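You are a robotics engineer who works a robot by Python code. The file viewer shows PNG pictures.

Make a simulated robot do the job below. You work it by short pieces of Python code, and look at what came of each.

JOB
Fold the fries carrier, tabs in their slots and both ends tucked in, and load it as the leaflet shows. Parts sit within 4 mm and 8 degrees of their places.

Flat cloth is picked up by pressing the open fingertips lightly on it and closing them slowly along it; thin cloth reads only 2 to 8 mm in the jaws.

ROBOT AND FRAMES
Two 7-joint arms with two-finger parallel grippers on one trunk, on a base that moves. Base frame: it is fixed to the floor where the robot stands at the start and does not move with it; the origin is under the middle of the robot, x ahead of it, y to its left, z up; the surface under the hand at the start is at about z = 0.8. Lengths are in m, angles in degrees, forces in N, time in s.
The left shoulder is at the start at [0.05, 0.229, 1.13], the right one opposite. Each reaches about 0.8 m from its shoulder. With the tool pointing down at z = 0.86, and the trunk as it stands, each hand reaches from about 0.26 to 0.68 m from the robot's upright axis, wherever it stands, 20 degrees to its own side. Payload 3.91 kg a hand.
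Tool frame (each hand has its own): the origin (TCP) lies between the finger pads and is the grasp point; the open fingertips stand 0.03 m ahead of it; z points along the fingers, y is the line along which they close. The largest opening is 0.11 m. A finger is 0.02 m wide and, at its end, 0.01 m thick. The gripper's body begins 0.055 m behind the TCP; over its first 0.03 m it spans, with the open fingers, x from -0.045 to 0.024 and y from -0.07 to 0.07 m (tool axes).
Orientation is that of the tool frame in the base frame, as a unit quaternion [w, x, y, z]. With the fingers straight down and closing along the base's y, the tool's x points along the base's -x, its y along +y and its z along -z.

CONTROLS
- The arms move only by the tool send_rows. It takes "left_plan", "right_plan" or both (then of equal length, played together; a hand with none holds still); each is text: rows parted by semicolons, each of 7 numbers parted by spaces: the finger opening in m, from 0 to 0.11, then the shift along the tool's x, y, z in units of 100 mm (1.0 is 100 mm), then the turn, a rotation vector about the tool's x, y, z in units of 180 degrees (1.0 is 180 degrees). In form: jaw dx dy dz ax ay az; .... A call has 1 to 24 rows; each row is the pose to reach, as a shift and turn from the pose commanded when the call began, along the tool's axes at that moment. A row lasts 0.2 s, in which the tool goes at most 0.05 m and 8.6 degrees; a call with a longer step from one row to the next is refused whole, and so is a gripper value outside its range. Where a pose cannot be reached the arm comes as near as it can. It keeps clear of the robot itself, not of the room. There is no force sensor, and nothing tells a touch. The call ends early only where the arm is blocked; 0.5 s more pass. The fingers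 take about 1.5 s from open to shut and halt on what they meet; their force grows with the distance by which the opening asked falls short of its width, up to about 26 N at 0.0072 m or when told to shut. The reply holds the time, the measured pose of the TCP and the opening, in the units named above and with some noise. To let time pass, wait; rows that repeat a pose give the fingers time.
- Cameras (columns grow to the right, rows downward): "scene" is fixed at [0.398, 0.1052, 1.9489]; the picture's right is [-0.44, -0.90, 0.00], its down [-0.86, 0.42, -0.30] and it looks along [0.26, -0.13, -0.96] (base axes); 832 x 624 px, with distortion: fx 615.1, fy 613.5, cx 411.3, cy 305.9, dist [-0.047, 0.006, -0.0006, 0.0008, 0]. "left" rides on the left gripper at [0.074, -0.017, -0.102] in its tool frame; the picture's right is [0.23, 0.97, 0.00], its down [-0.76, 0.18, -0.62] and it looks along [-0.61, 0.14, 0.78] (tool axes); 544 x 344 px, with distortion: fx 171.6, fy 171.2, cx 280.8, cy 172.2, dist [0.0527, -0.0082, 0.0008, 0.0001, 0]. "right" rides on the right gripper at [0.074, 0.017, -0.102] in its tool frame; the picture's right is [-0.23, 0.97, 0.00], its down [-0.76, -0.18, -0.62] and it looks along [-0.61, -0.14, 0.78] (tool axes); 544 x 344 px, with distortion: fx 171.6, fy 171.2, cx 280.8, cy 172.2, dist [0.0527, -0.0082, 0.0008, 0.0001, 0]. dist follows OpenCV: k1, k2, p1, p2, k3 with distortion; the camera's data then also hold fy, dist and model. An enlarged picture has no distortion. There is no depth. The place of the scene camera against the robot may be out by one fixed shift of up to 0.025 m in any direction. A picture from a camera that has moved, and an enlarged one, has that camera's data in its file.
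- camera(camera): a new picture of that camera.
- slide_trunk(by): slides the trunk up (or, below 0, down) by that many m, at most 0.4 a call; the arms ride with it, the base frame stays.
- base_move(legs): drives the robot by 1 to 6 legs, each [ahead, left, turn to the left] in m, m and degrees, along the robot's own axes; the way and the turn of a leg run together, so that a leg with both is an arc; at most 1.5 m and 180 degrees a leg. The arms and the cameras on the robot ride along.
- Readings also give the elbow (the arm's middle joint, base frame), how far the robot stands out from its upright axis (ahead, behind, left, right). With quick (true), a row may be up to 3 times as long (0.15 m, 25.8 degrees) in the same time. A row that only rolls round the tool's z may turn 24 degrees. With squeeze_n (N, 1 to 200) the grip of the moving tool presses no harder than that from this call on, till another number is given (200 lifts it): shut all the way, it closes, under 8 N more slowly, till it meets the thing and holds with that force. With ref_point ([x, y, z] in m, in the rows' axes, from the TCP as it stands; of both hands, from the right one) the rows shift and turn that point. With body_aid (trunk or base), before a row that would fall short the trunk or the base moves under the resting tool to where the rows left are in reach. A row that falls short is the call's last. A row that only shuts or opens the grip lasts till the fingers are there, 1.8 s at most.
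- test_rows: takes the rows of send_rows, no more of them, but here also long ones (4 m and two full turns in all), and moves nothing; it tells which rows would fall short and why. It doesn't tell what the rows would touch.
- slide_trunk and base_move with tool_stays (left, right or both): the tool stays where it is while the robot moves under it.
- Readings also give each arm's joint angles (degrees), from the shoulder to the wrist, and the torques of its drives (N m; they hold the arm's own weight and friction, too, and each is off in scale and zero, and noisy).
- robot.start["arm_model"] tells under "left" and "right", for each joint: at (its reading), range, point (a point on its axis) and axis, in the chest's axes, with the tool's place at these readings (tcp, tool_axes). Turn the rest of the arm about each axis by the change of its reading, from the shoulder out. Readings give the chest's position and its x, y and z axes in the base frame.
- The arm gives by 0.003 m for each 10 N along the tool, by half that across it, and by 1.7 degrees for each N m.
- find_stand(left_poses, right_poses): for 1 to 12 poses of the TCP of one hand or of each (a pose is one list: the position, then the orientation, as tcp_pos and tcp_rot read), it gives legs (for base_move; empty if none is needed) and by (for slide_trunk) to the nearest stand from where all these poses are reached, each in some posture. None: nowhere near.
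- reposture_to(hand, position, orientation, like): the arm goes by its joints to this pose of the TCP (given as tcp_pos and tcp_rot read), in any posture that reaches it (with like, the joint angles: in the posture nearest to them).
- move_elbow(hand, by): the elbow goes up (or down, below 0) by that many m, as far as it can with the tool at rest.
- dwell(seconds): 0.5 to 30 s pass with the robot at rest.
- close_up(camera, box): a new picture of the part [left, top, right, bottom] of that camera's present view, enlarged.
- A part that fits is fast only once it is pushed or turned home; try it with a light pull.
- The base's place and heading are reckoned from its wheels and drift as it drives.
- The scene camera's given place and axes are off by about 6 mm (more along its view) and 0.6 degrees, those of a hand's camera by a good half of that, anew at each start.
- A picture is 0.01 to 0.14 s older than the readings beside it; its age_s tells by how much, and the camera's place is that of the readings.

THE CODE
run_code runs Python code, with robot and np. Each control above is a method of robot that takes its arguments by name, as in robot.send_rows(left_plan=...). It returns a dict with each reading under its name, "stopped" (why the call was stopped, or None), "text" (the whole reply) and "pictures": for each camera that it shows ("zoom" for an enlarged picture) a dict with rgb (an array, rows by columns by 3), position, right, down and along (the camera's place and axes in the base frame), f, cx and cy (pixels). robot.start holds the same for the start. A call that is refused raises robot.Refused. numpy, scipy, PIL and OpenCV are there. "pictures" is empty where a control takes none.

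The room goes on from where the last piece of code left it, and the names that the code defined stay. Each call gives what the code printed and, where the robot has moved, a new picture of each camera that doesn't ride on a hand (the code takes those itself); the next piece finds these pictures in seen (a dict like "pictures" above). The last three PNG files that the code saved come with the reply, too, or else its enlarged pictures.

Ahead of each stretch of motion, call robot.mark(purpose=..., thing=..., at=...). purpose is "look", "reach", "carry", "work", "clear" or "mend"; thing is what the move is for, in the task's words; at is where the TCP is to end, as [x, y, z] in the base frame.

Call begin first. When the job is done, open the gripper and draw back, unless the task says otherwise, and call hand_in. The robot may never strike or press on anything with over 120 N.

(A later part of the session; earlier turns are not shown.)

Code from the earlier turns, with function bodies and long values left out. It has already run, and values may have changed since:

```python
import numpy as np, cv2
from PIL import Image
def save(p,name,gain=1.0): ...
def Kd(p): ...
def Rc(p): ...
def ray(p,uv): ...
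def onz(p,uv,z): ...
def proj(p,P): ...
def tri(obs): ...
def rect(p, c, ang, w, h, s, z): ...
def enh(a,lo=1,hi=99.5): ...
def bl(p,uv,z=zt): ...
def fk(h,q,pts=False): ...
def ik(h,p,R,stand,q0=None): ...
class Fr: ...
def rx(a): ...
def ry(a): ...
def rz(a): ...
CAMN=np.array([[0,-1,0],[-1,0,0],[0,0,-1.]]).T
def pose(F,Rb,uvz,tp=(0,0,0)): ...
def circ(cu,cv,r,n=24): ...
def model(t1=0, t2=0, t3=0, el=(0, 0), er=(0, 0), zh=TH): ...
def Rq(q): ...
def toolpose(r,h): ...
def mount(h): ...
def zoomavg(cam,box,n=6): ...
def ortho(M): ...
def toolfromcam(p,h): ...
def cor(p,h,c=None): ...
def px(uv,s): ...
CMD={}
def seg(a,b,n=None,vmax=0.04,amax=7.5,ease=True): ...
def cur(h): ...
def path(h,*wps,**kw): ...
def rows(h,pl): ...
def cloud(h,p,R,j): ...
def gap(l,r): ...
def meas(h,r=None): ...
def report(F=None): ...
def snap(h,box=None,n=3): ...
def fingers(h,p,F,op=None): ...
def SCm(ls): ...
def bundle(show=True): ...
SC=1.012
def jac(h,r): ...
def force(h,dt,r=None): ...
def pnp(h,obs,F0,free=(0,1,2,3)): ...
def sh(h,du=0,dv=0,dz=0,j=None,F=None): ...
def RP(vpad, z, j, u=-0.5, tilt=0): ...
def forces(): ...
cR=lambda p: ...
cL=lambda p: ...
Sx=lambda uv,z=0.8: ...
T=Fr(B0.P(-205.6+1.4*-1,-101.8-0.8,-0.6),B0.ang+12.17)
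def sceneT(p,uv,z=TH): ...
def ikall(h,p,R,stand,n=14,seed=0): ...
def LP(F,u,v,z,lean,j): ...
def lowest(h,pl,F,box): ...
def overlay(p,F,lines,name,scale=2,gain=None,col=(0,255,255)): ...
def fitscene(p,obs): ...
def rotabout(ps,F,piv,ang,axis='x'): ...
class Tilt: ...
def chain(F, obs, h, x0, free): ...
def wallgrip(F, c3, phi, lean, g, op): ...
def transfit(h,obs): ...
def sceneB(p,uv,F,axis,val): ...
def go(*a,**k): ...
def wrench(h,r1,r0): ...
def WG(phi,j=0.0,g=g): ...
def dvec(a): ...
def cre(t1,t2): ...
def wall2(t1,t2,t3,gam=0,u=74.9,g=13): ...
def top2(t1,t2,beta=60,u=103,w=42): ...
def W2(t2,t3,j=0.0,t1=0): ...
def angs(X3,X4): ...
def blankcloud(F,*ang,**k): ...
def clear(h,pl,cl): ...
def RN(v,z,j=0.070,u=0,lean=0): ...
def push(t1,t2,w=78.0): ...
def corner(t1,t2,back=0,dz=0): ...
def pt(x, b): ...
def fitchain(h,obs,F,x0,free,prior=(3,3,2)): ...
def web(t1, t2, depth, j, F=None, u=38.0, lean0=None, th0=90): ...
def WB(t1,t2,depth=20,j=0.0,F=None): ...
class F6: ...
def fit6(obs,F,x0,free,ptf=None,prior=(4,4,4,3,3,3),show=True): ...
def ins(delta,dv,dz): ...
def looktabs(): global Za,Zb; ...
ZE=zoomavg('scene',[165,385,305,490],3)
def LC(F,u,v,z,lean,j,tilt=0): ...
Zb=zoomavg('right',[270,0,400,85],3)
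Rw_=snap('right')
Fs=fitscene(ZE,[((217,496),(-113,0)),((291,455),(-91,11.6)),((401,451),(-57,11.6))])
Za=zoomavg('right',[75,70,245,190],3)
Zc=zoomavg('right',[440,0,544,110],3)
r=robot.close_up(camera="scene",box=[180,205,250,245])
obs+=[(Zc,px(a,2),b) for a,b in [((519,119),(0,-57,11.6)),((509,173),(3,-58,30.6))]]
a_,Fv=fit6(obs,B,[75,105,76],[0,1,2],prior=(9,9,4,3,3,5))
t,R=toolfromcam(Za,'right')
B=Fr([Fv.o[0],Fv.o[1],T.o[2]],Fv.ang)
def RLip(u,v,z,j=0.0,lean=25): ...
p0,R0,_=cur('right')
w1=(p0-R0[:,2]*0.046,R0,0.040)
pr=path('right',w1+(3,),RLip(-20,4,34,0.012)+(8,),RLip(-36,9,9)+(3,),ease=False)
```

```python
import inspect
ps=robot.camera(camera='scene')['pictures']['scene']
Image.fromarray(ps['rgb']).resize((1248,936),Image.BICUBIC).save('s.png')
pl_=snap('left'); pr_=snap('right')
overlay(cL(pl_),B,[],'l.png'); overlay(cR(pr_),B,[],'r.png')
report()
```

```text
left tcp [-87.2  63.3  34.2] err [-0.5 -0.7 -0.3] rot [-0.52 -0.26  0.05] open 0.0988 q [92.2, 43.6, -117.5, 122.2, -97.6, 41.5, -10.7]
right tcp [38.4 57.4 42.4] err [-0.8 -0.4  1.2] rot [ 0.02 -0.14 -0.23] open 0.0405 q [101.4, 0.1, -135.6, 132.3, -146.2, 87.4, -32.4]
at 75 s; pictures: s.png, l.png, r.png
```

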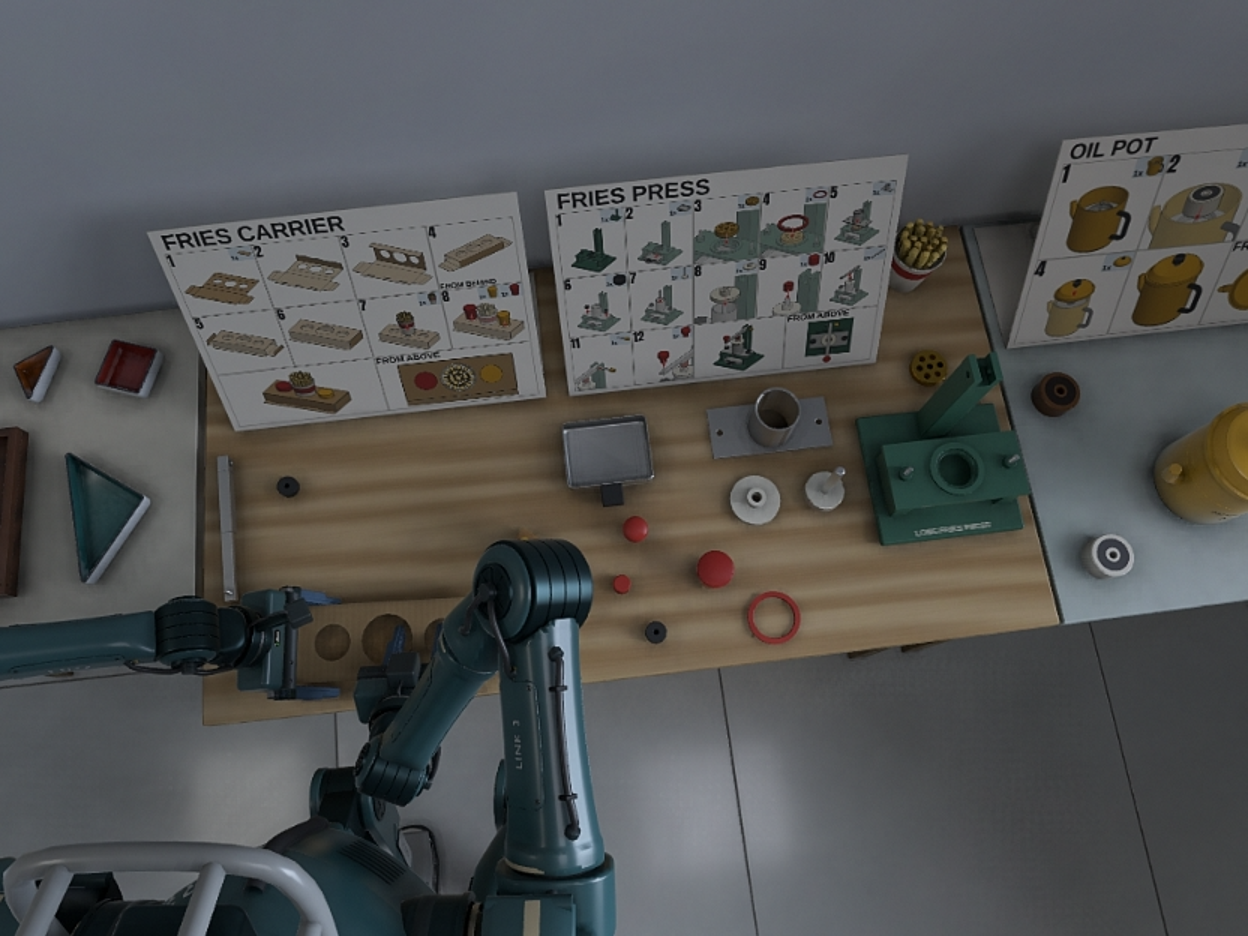

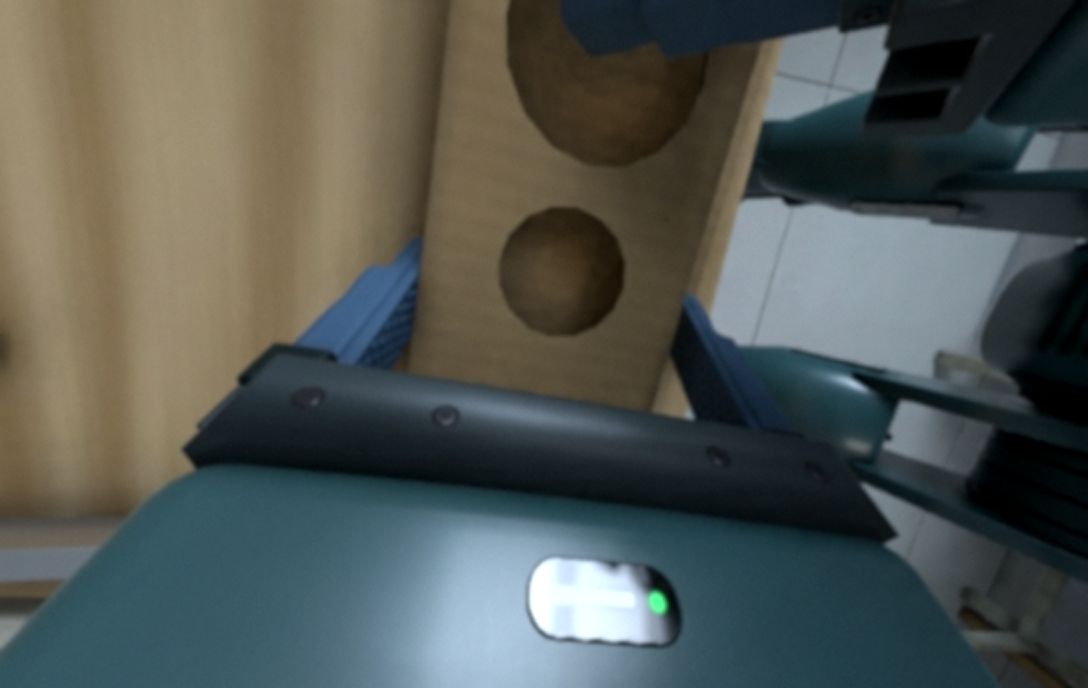

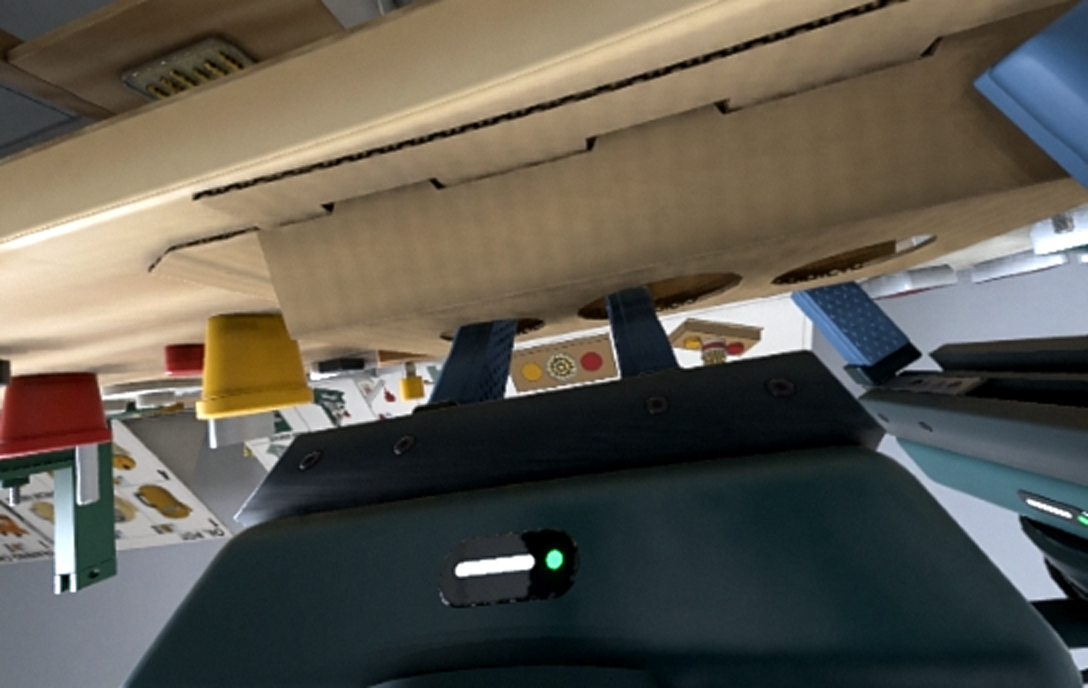

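```python
bc=blankcloud(B,75,105,75)
for u in(-36,-25,-15,0):
    for ln in (15,25,32):
        ps_=RLip(u,9,1.6,0.0,ln)
        print(u,ln,'gap',round(gap(cur('left'),ps_)*1000),'clear',clear('right',[ps_],bc),'lowest over top',round(lowest('right',[ps_],B,(-115,115,12,120)),1))
c=cur('right'); w1=(c[0]-c[1][:,2]*0.046,c[1],0.040)
pr=path('right',w1+(3,),RLip(-5,-6,40,0.012,25)+(7,),RLip(-25,5,18,0,25)+(2,),RLip(-25,9,8,0,25)+(2,),ease=False)
print(clear('right',pr,bc)); go(right=pr,test=True)
```

```text
-36 15 gap 5 clear [5.] lowest over top 67.4
-36 25 gap 8 clear [5.] lowest over top 52.0
-36 32 gap 16 clear [5.] lowest over top 40.3
-25 15 gap 9 clear [5.] lowest over top 67.4
-25 25 gap 11 clear [5.] lowest over top 52.0
-25 32 gap 25 clear [5.] lowest over top 40.3
-15 15 gap 9 clear [5.] lowest over top 67.4
-15 25 gap 18 clear [5.] lowest over top 52.0
-15 32 gap 33 clear [5.] lowest over top 40.3
0 15 gap 11 clear [5.] lowest over top 67.4
0 25 gap 30 clear [5.] lowest over top 52.0
0 32 gap 42 clear [5.] lowest over top 40.3
[ 0.  1. 10.  7.  4.  7.  8. 11. 20. 29. 21. 13. 10.  7.]
rows 14 hand gap 0.01 13
every row is in reach
at 75 s; pictures: scene
```

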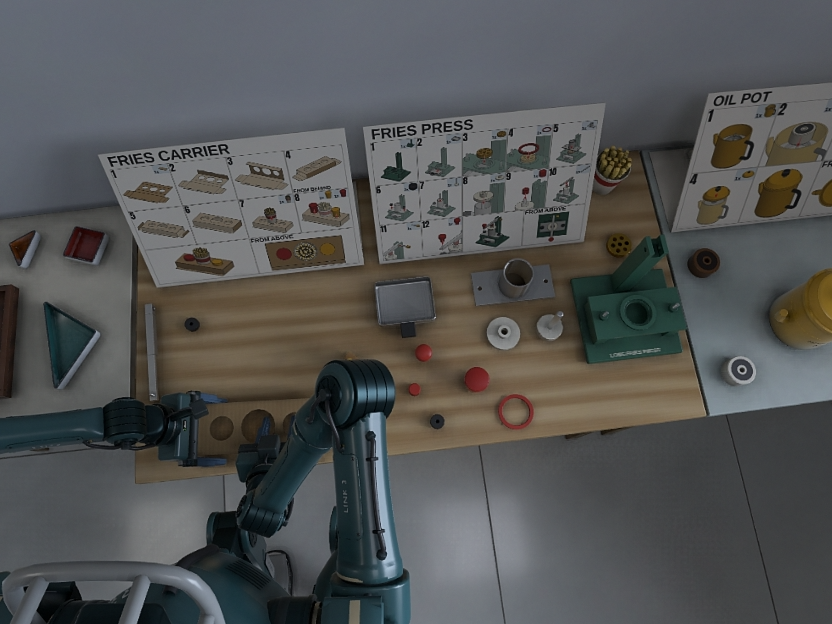

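```python
c=cur('right'); w1=(c[0]-c[1][:,2]*0.053,c[1],0.040)
pr=path('right',w1+(3,),RLip(-2,-6,45,0.010,25)+(7,),RLip(-18,5,19,0,25)+(2,),RLip(-18,8.5,8,0,25)+(2,),ease=False)
print(clear('right',pr,bc))
robot.mark(purpose='mend',thing='fries carrier: hold the lip down to reseat the tabs square',at=[float(x) for x in pr[-1][0]])
r0=go(right=pr)
pr_=snap('right'); overlay(cR(pr_),B,SCm(model(75,105,75)),'r.png')
pl_=snap('left'); overlay(cL(pl_),B,SCm(model(75,105,75)),'l.png')
```

```text
[ 1.  3. 15. 12. 10. 12. 13. 15. 22. 30. 22. 13. 10.  7.]
t 78.6
left tcp [-87.2  63.1  34.2] err [-0.5 -0.8 -0.3] rot [-0.58 -0.35  0.03] open 0.0989 q [92.3, 43.6, -117.5, 122.3, -97.4, 41.6, -10.8]
right tcp [-12.2  -1.9  38. ] err [-0.5 -0.4 -0.1] rot [-0.17 -0.05 -0.02] open 0.0001 q [100.7, 21.9, -125.6, 127.9, -112.7, 35.2, -67.8]
at 79 s; pictures: scene, r.png, l.png
```

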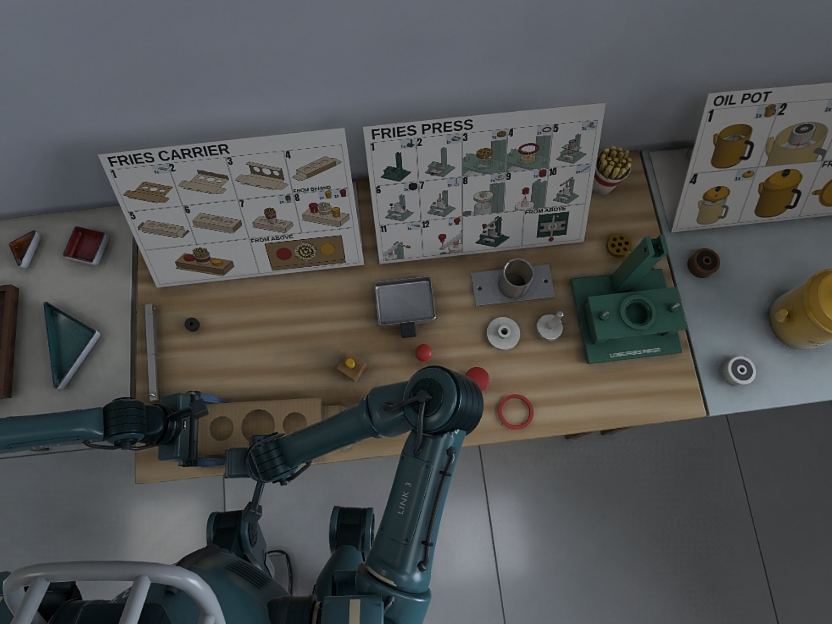

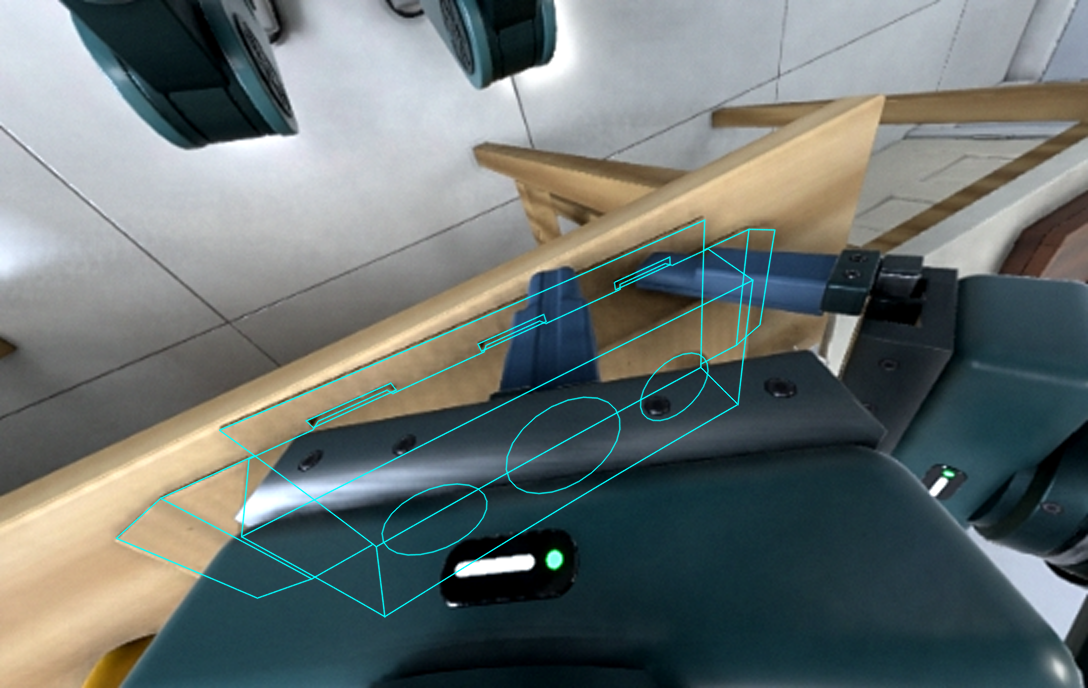

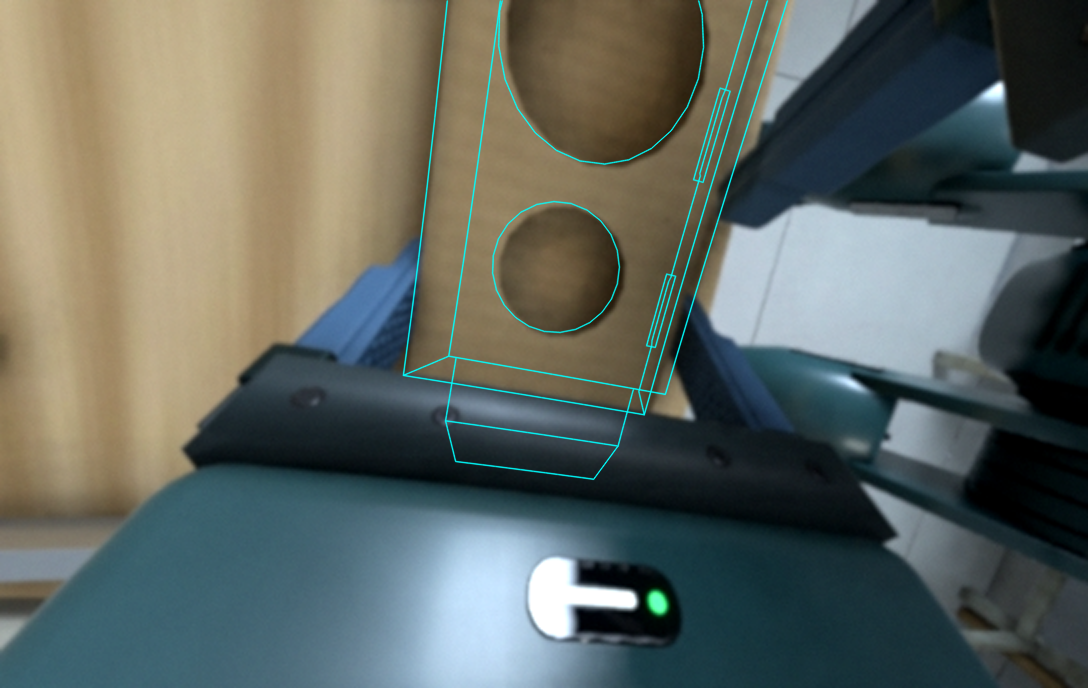

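```python
r1=go(right=path('right',RLip(-18,8.7,1.0,0,25)+(2,),RLip(-18,8.7,-4.5,0,25)+(2,),ease=False))
wrench('right',r1,r0)
Za=zoomavg('right',[130,120,290,230],3); overlay(cR(Za),B,[],'a0.png')
Zb=zoomavg('right',[270,90,400,180],3); overlay(cR(Zb),B,[],'a1.png')
```

```text
t 79.6
left tcp [-87.3  63.   34.2] err [-0.6 -1.  -0.3] rot [-0.52 -0.26  0.05] open 0.0989 q [92.3, 43.6, -117.5, 122.2, -97.3, 41.5, -10.9]
right tcp [-12.3  -2.   30.8] err [-0.6 -0.7  5.2] rot [0.19 0.25 0.24] open 0.0001 q [99.4, 22.0, -125.8, 127.4, -114.7, 35.2, -67.3]
right dtorque [-3.41 -0.31 -3.57 -0.79  0.07  0.73  0.05] F [ 0.2  1.1 14.4] M [-0.442 -0.604  0.362]
at 80 s; pictures: scene, a0.png, a1.png
```

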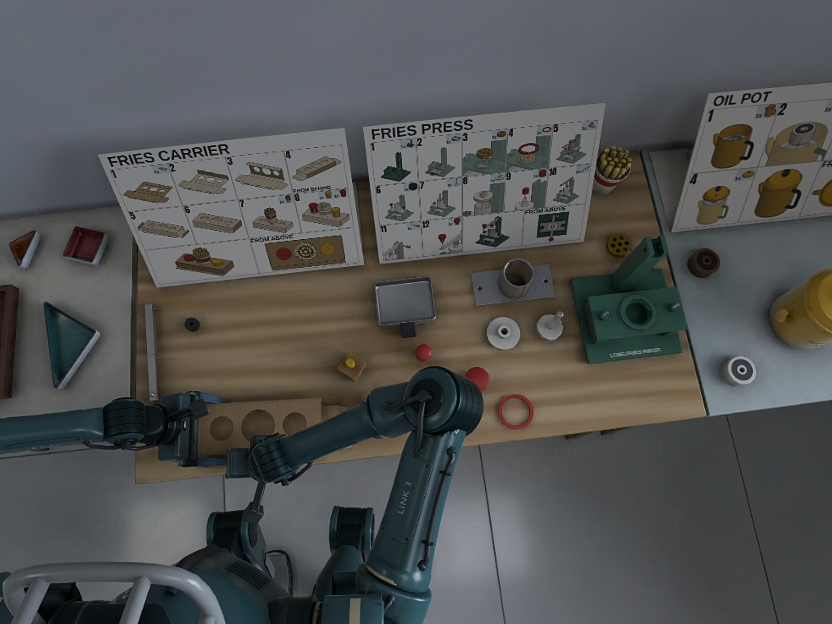

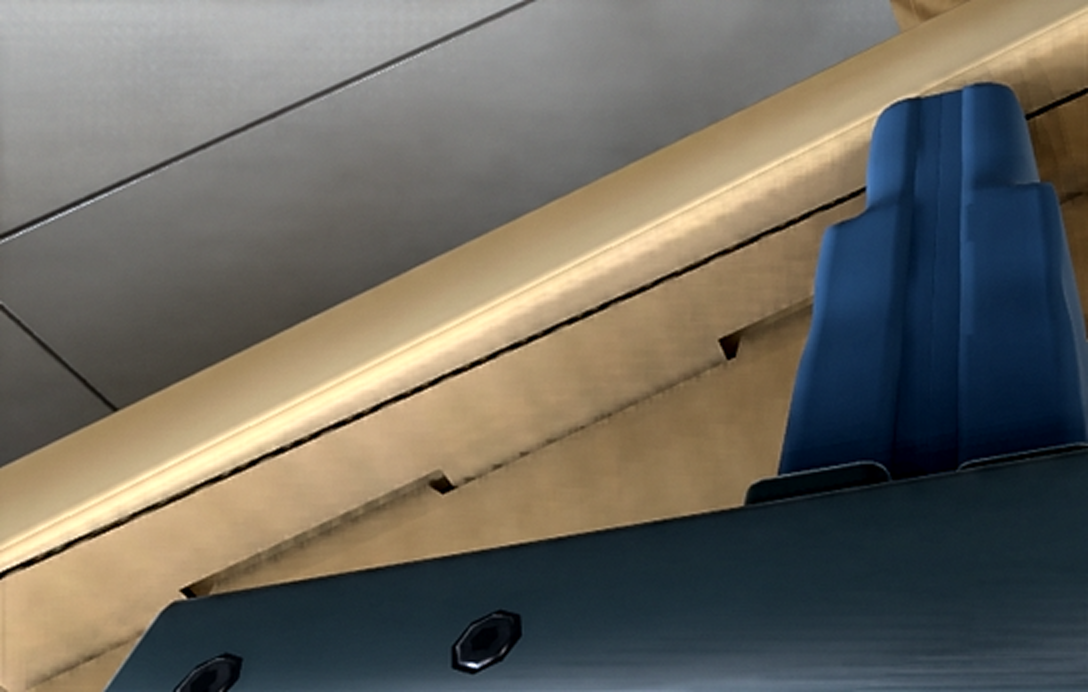

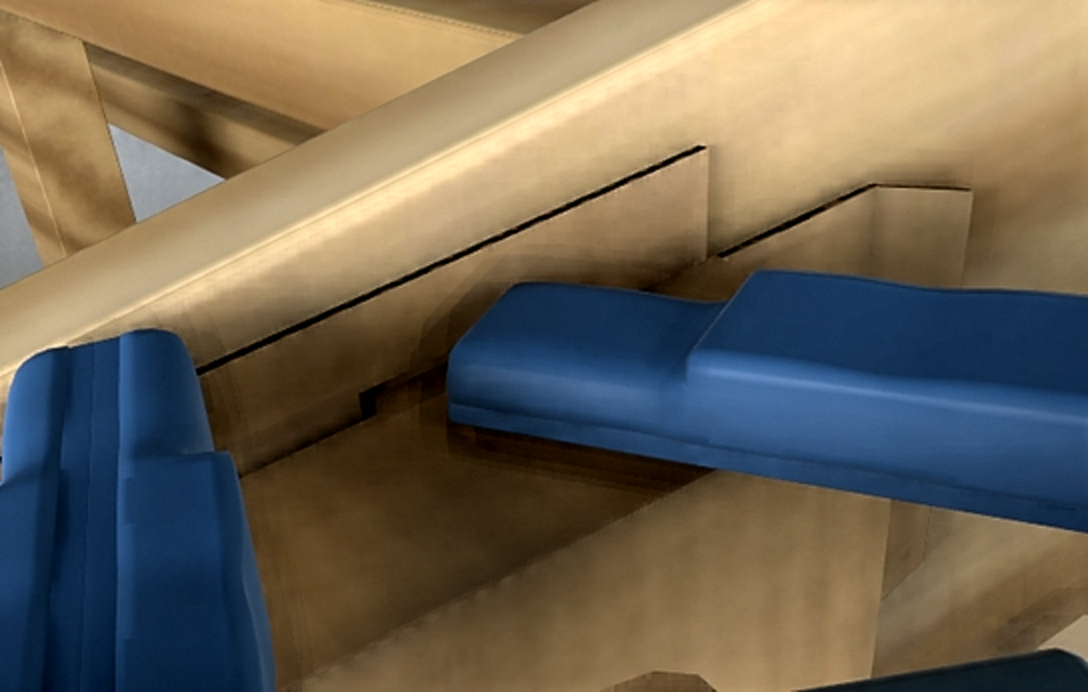

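```python
Lhome=cur('left')
robot.mark(purpose='mend',thing='fries carrier: draw the tabs out to square the walls',at=[float(x) for x in rotabout(Lhome,B,(0,113,33),-4)[0]])
r2=go(left=path('left',rotabout(Lhome,B,(0,113,33),-4)+(5,),ease=False),right=path('right',RLip(-18,8.7,-7,0,25)+(2,),ease=False))
wrench('left',r2,r1); wrench('right',r2,r0)
Za=zoomavg('right',[130,120,290,230],3); overlay(cR(Za),B,[],'a0.png')
Zb=zoomavg('right',[270,90,400,180],3); overlay(cR(Zb),B,[],'a1.png')
```

```text
t 81.4
left tcp [-86.2  64.4  37.4] err [ 0.5  0.2 -0.6] rot [ 0.41 -0.21  0.1 ] open 0.0958 q [92.2, 43.5, -116.5, 120.2, -90.7, 42.9, -15.3]
right tcp [-12.4  -1.9  30.5] err [-0.8 -0.6  7.4] rot [0.17 0.47 0.36] open 0.0001 q [99.4, 22.0, -125.9, 127.3, -114.4, 35.0, -67.7]
left dtorque [0.67 0.15 0.71 1.71 0.61 0.07 0.29] F [ 1.5  4.7 -6. ] M [-0.213 -0.153 -0.419]
right dtorque [-3.67 -0.79 -4.95 -2.19  0.06  1.21  0.03] F [ 2.5 -2.9 18.6] M [ 0.196  0.209 -0.158]
at 81 s; pictures: scene, a0.png, a1.png
```

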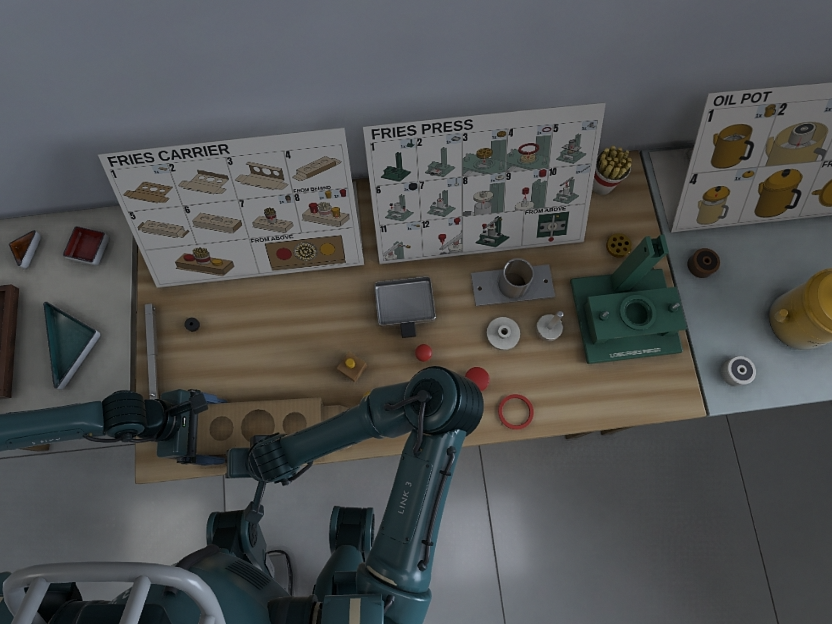

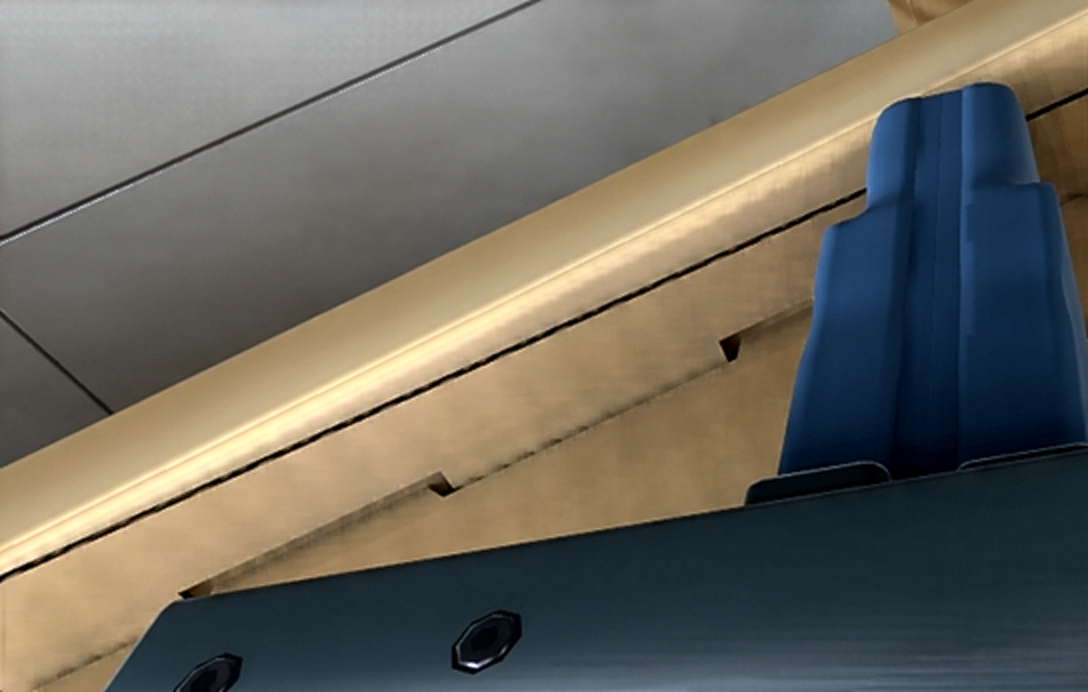

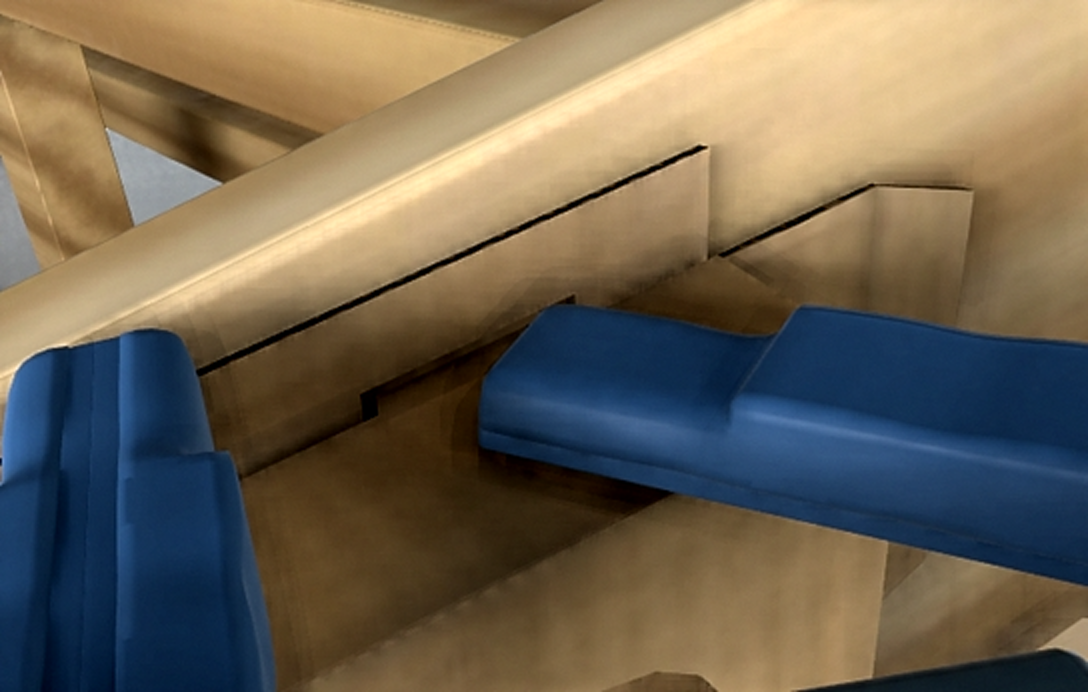

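```python
ln=60
c=cur('left')
def Lend(s,dz=0,v=19,j=0.026,ln=60):
    a=np.radians(ln); return LC(B,-114.4+np.sin(a)*s-20*np.cos(a),v,32.4-2-np.cos(a)*s-20*np.sin(a)+dz,ln,j)
print(B.inv(Lend(17)[0]))
pl=path('left',(c[0],c[1],0.11,1),LC(B,-138,58,24,36,0.11)+(3,),Lend(-12,j=0.026)+(6,),ease=False)
print(clear('left',pl,bc)); print('lowest',[round(lowest('left',[p],B,(-500,200,-200,300))) for p in pl])
pl2=pl+seg(pl[-1],Lend(17),3,ease=False)
print(clear('left',pl2,bc)[-3:],[round(lowest('left',[p],B,(-500,-140,-200,300))) for p in pl2[-3:]])
go(left=pl2,test=True)
```

```text
[-130.6583   19.       28.2397]
[ 4.  2.  1.  8.  8.  8.  8.  9. 10. 11.]
lowest [2, 9, 17, 24, 23, 22, 21, 20, 20, 19]
[4. 4. 4.] [24, 22, 17]
rows 13 hand gap 0.025 0
every row is in reach
at 81 s; pictures: scene
```

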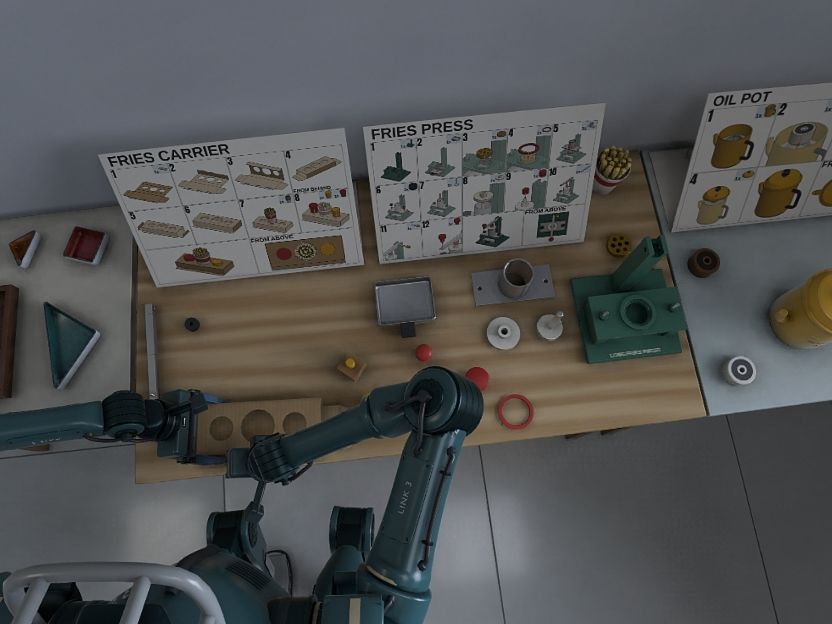

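```python
c=cur('left')
pl=path('left',(c[0],c[1],0.11,1),LC(B,-137,64,23,36,0.11)+(3,),Lend(-12,j=0.028)+(6,),ease=False)
print(clear('left',pl,bc))
robot.mark(purpose='mend',thing='fries carrier: grip the tabbed wall at its left end',at=[float(x) for x in Lend(17)[0]])
r3=go(left=pl)
pl_=snap('left'); overlay(cL(pl_),B,SCm(model(75,105,75)),'l.png')
Zl=zoomavg('left',[200,60,400,200],3); overlay(cL(Zl),B,SCm(model(75,105,75)),'a0.png')
Zb=zoomavg('right',[290,90,420,180],3); overlay(cR(Zb),B,SCm(model(75,105,75)),'a1.png')
```

```text
[ 4.  4.  4.  8.  7.  7.  8.  9.  9. 11.]
t 84.2
left tcp [-153.9   19.1   43.5] err [1.9 0.1 0.8] rot [-0.07 -0.06  0.26] open 0.0281 q [65.6, 74.2, -103.9, 123.6, -43.3, 28.1, -90.2]
right tcp [-12.5  -1.9  30.5] err [-0.9 -0.6  7.4] rot [0.17 0.47 0.36] open 0.0001 q [99.0, 22.0, -126.0, 127.1, -114.9, 34.9, -67.6]
at 84 s; pictures: scene, l.png, a0.png, a1.png
```

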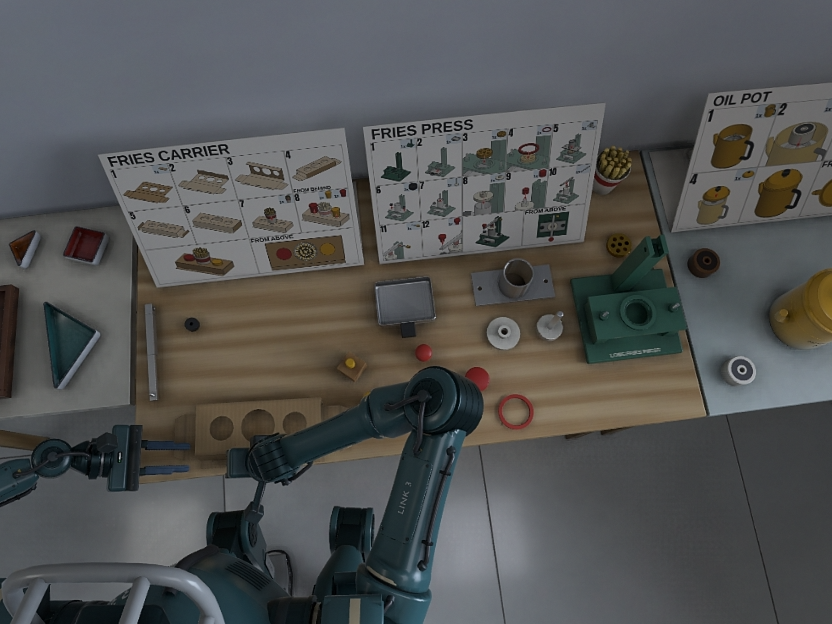

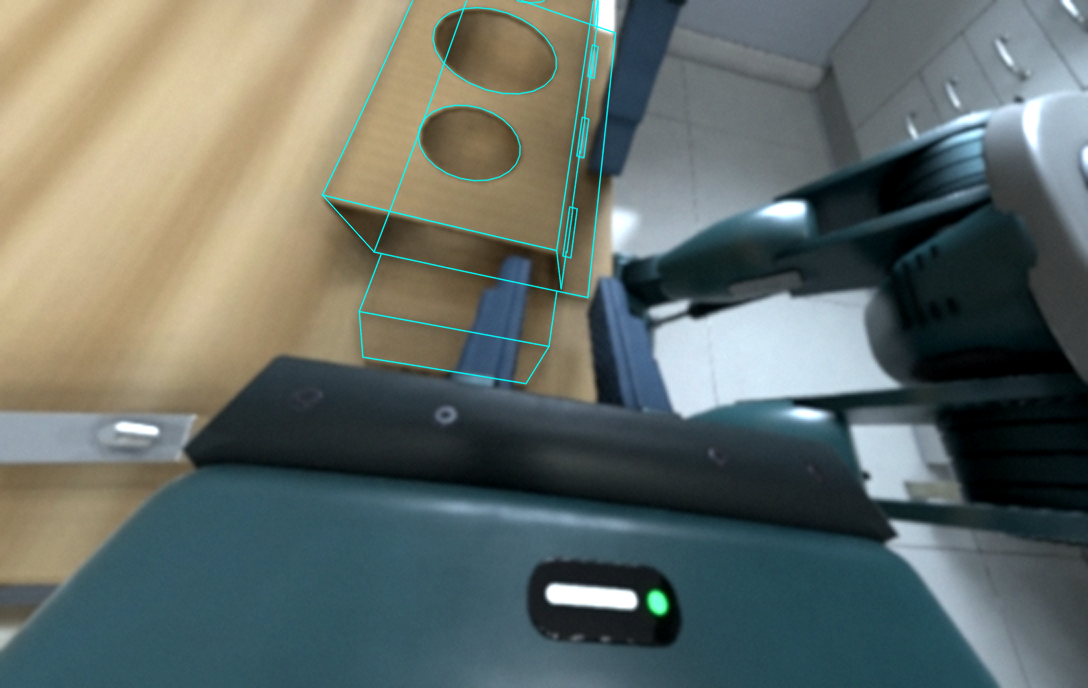

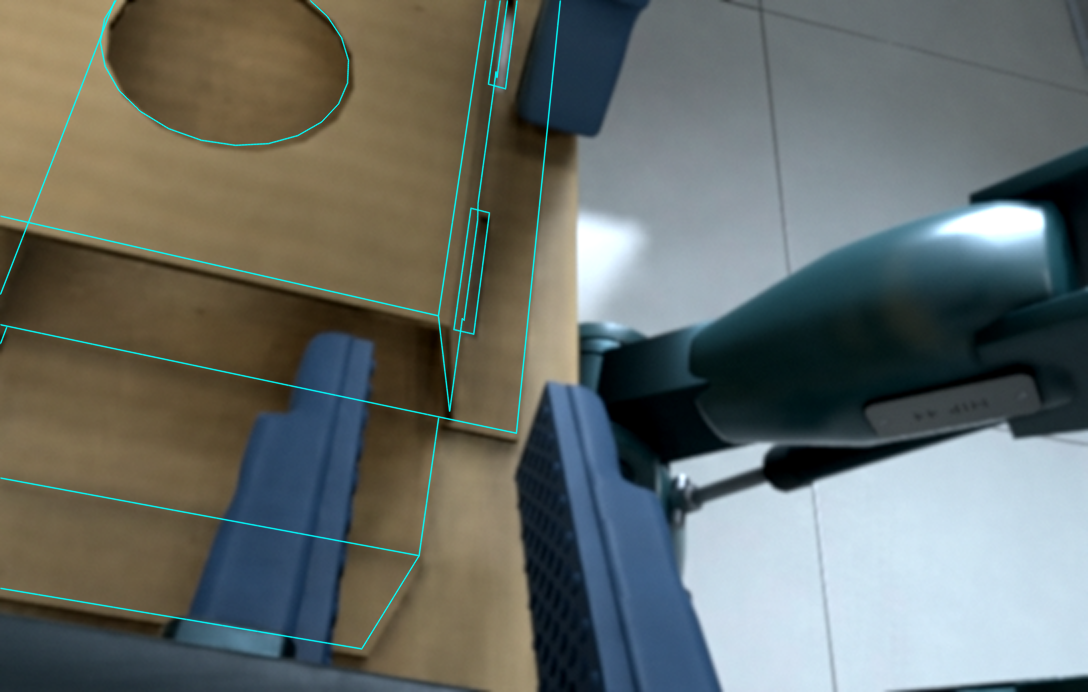

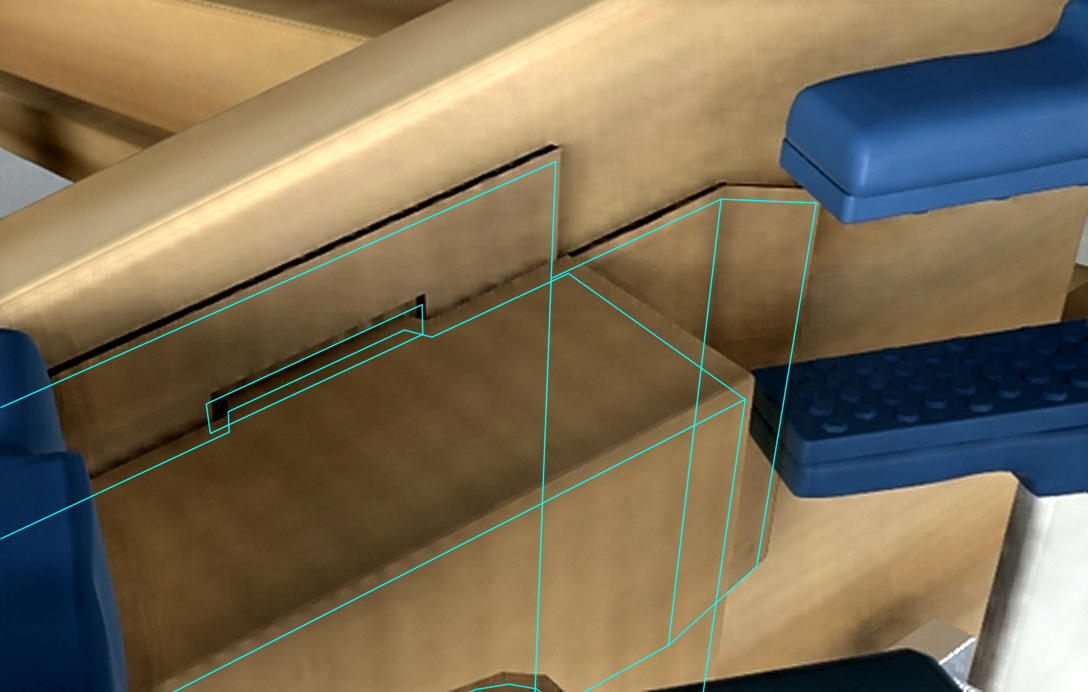

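```python
Z1=zoomavg('left',[230,100,330,200],3); overlay(cL(Z1),B,[],'a0.png',scale=2); print(Z1['rgb'].shape)
Z2=zoomavg('left',[150,70,250,190],3); overlay(cL(Z2),B,[],'a1.png',scale=2); print(Z2['rgb'].shape)
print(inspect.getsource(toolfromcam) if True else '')
```

```text
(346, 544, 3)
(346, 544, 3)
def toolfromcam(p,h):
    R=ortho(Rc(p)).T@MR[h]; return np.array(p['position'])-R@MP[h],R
at 84 s; pictures: a0.png, a1.png
```

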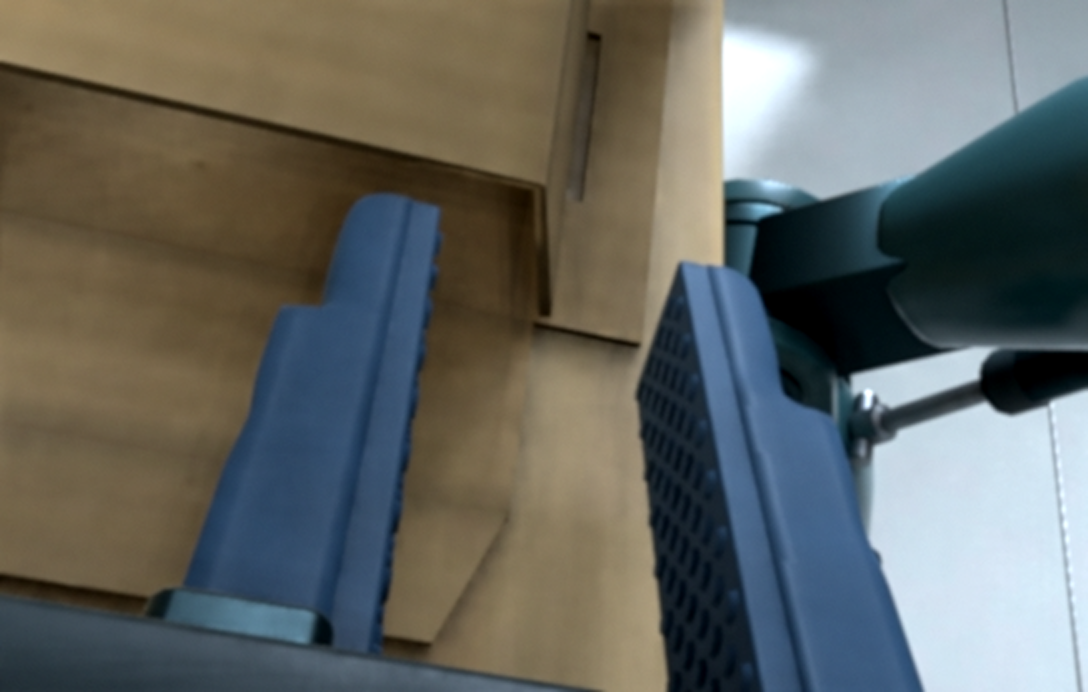

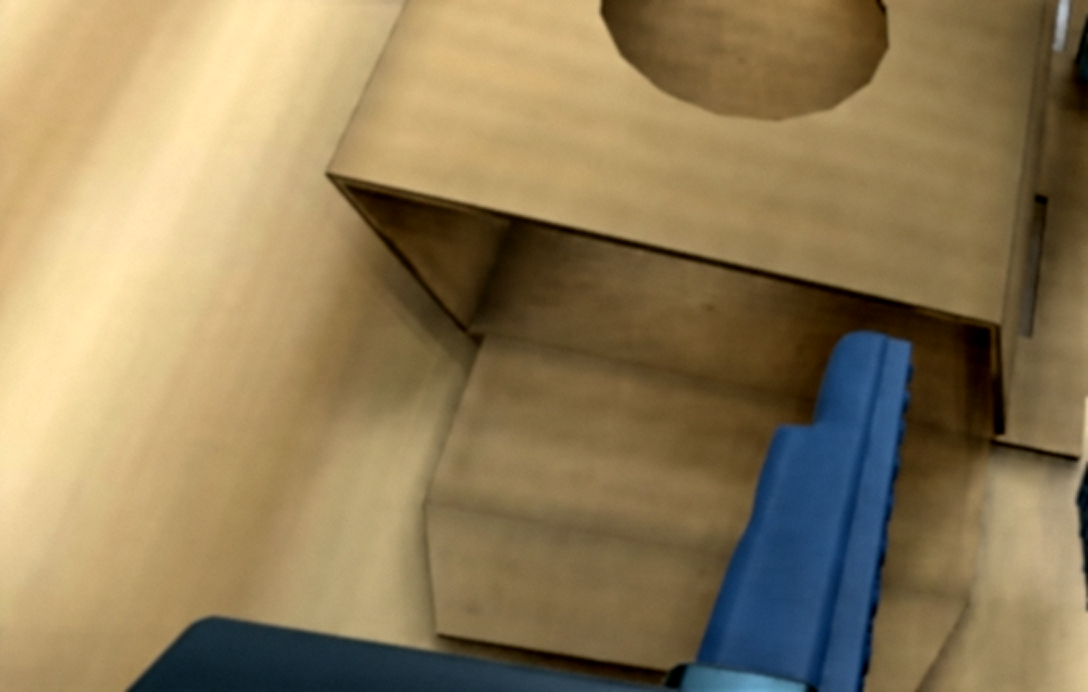

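```python
obs=[(Z1,px((640,342),2),(0,-113,0)),(Z1,px((540,184),2),(2,-113,90.4)),(Z1,px((508,512),2),(0,-144,16.6)),(Z1,px((431,640),2),(0,-164,24.6)),
     (Z2,px((330,173),2),(2,-113,0)),(Z2,px((428,502),2),(0,-144,101.3)),(Z2,px((438,633),2),(0,-164,93.6)),(Z2,px((1078,456),2),(0,-113,0)),(Z2,px((994,324),2),(2,-113,90.4)),(Z2,px((482,336),2),(0,-113.2,101.3))]
x,G=fit6(obs,B,[75,105,75],[0,1],prior=(4,4,4,1,1,1)); print(x)
tp,tR=toolfromcam(cL(Z1),'left'); print('tcp in G',G.inv(tp),'cmd',B.inv(CMD['left'][0]))
e=G.P(-114.4,30,32.6); print('edge in tool',(e-tp)@tR*1000)
```

```text
res [-0.  -0.2 -0.2  0.  -0.1 -0.  -0.2  0.2  0.1  0.  -0.4  0.1 -0.2  0.1  0.3 -0.2  0.1 -0.1  0.7 -0.1 -0.2  0.  -0.2  0.2 -0.1  0.5] 
sd [0.7  1.06 1.99 0.76 0.79 0.44 1.31 1.29] 
shift [-0.7  0.2 -0.8  0.2 -0.1  0.5]
[ 76.1864 104.2886  75.    ]
tcp in G [-155.2136   18.4776   41.9057] cmd [-155.7731   19.       42.7397]
edge in tool [ 12.3884 -11.8143  39.9006]
at 84 s; pictures: none, as the robot has not moved
```

```python
r4=go(left=path('left',Lend(16.5,dz=0.3,v=19.2,j=0.018)+(3,),Lend(16.5,dz=0.3,v=19.2,j=0.0)+(1,),ease=False))
Lhome=cur('left')
r5=go(left=path('left',sh('left',dz=5)+(3,),ease=False),right=path('right',RLip(-18,8.7,-8,0,25)+(2,),ease=False))
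wrench('left',r5,r4); wrench('right',r5,r0)
Za=zoomavg('right',[130,120,290,230],3); overlay(cR(Za),B,[],'a0.png')
Zb=zoomavg('right',[290,90,420,180],3); overlay(cR(Zb),B,[],'a1.png')
```

```text
t 85.6
left tcp [-129.9   15.6   29.8] err [ 1.2 -3.6  1. ] rot [-0.85 -0.25 -0.3 ] open 0.0012 q [64.6, 69.3, -105.3, 122.9, -45.8, 24.2, -87.5]
right tcp [-12.6  -2.1  30.7] err [-0.9 -0.8  7.6] rot [0.39 0.52 0.32] open 0.0001 q [99.0, 22.0, -126.0, 127.0, -115.2, 35.0, -67.4]
t 86.5
left tcp [-130.3   18.5   31.8] err [ 0.8 -0.7 -2. ] rot [-0.79 -0.24 -0.08] open 0.001 q [65.0, 69.3, -105.4, 123.0, -46.1, 24.2, -86.9]
right tcp [-11.9  -0.1  31.1] err [-0.2  1.2  9. ] rot [0.56 0.66 0.16] open 0.0001 q [98.9, 22.1, -125.8, 127.1, -115.6, 35.2, -67.1]
left dtorque [ 1.28 -0.92  2.16  4.23  0.88  0.5   0.21] F [ -0.2   4.9 -11. ] M [-0.122  0.507 -0.381]
right dtorque [-4.6  -1.03 -5.48 -1.2   0.25  1.16  0.05] F [ 1.5  0.1 19.7] M [-0.103 -0.048  0.045]
at 87 s; pictures: scene, a0.png, a1.png
```

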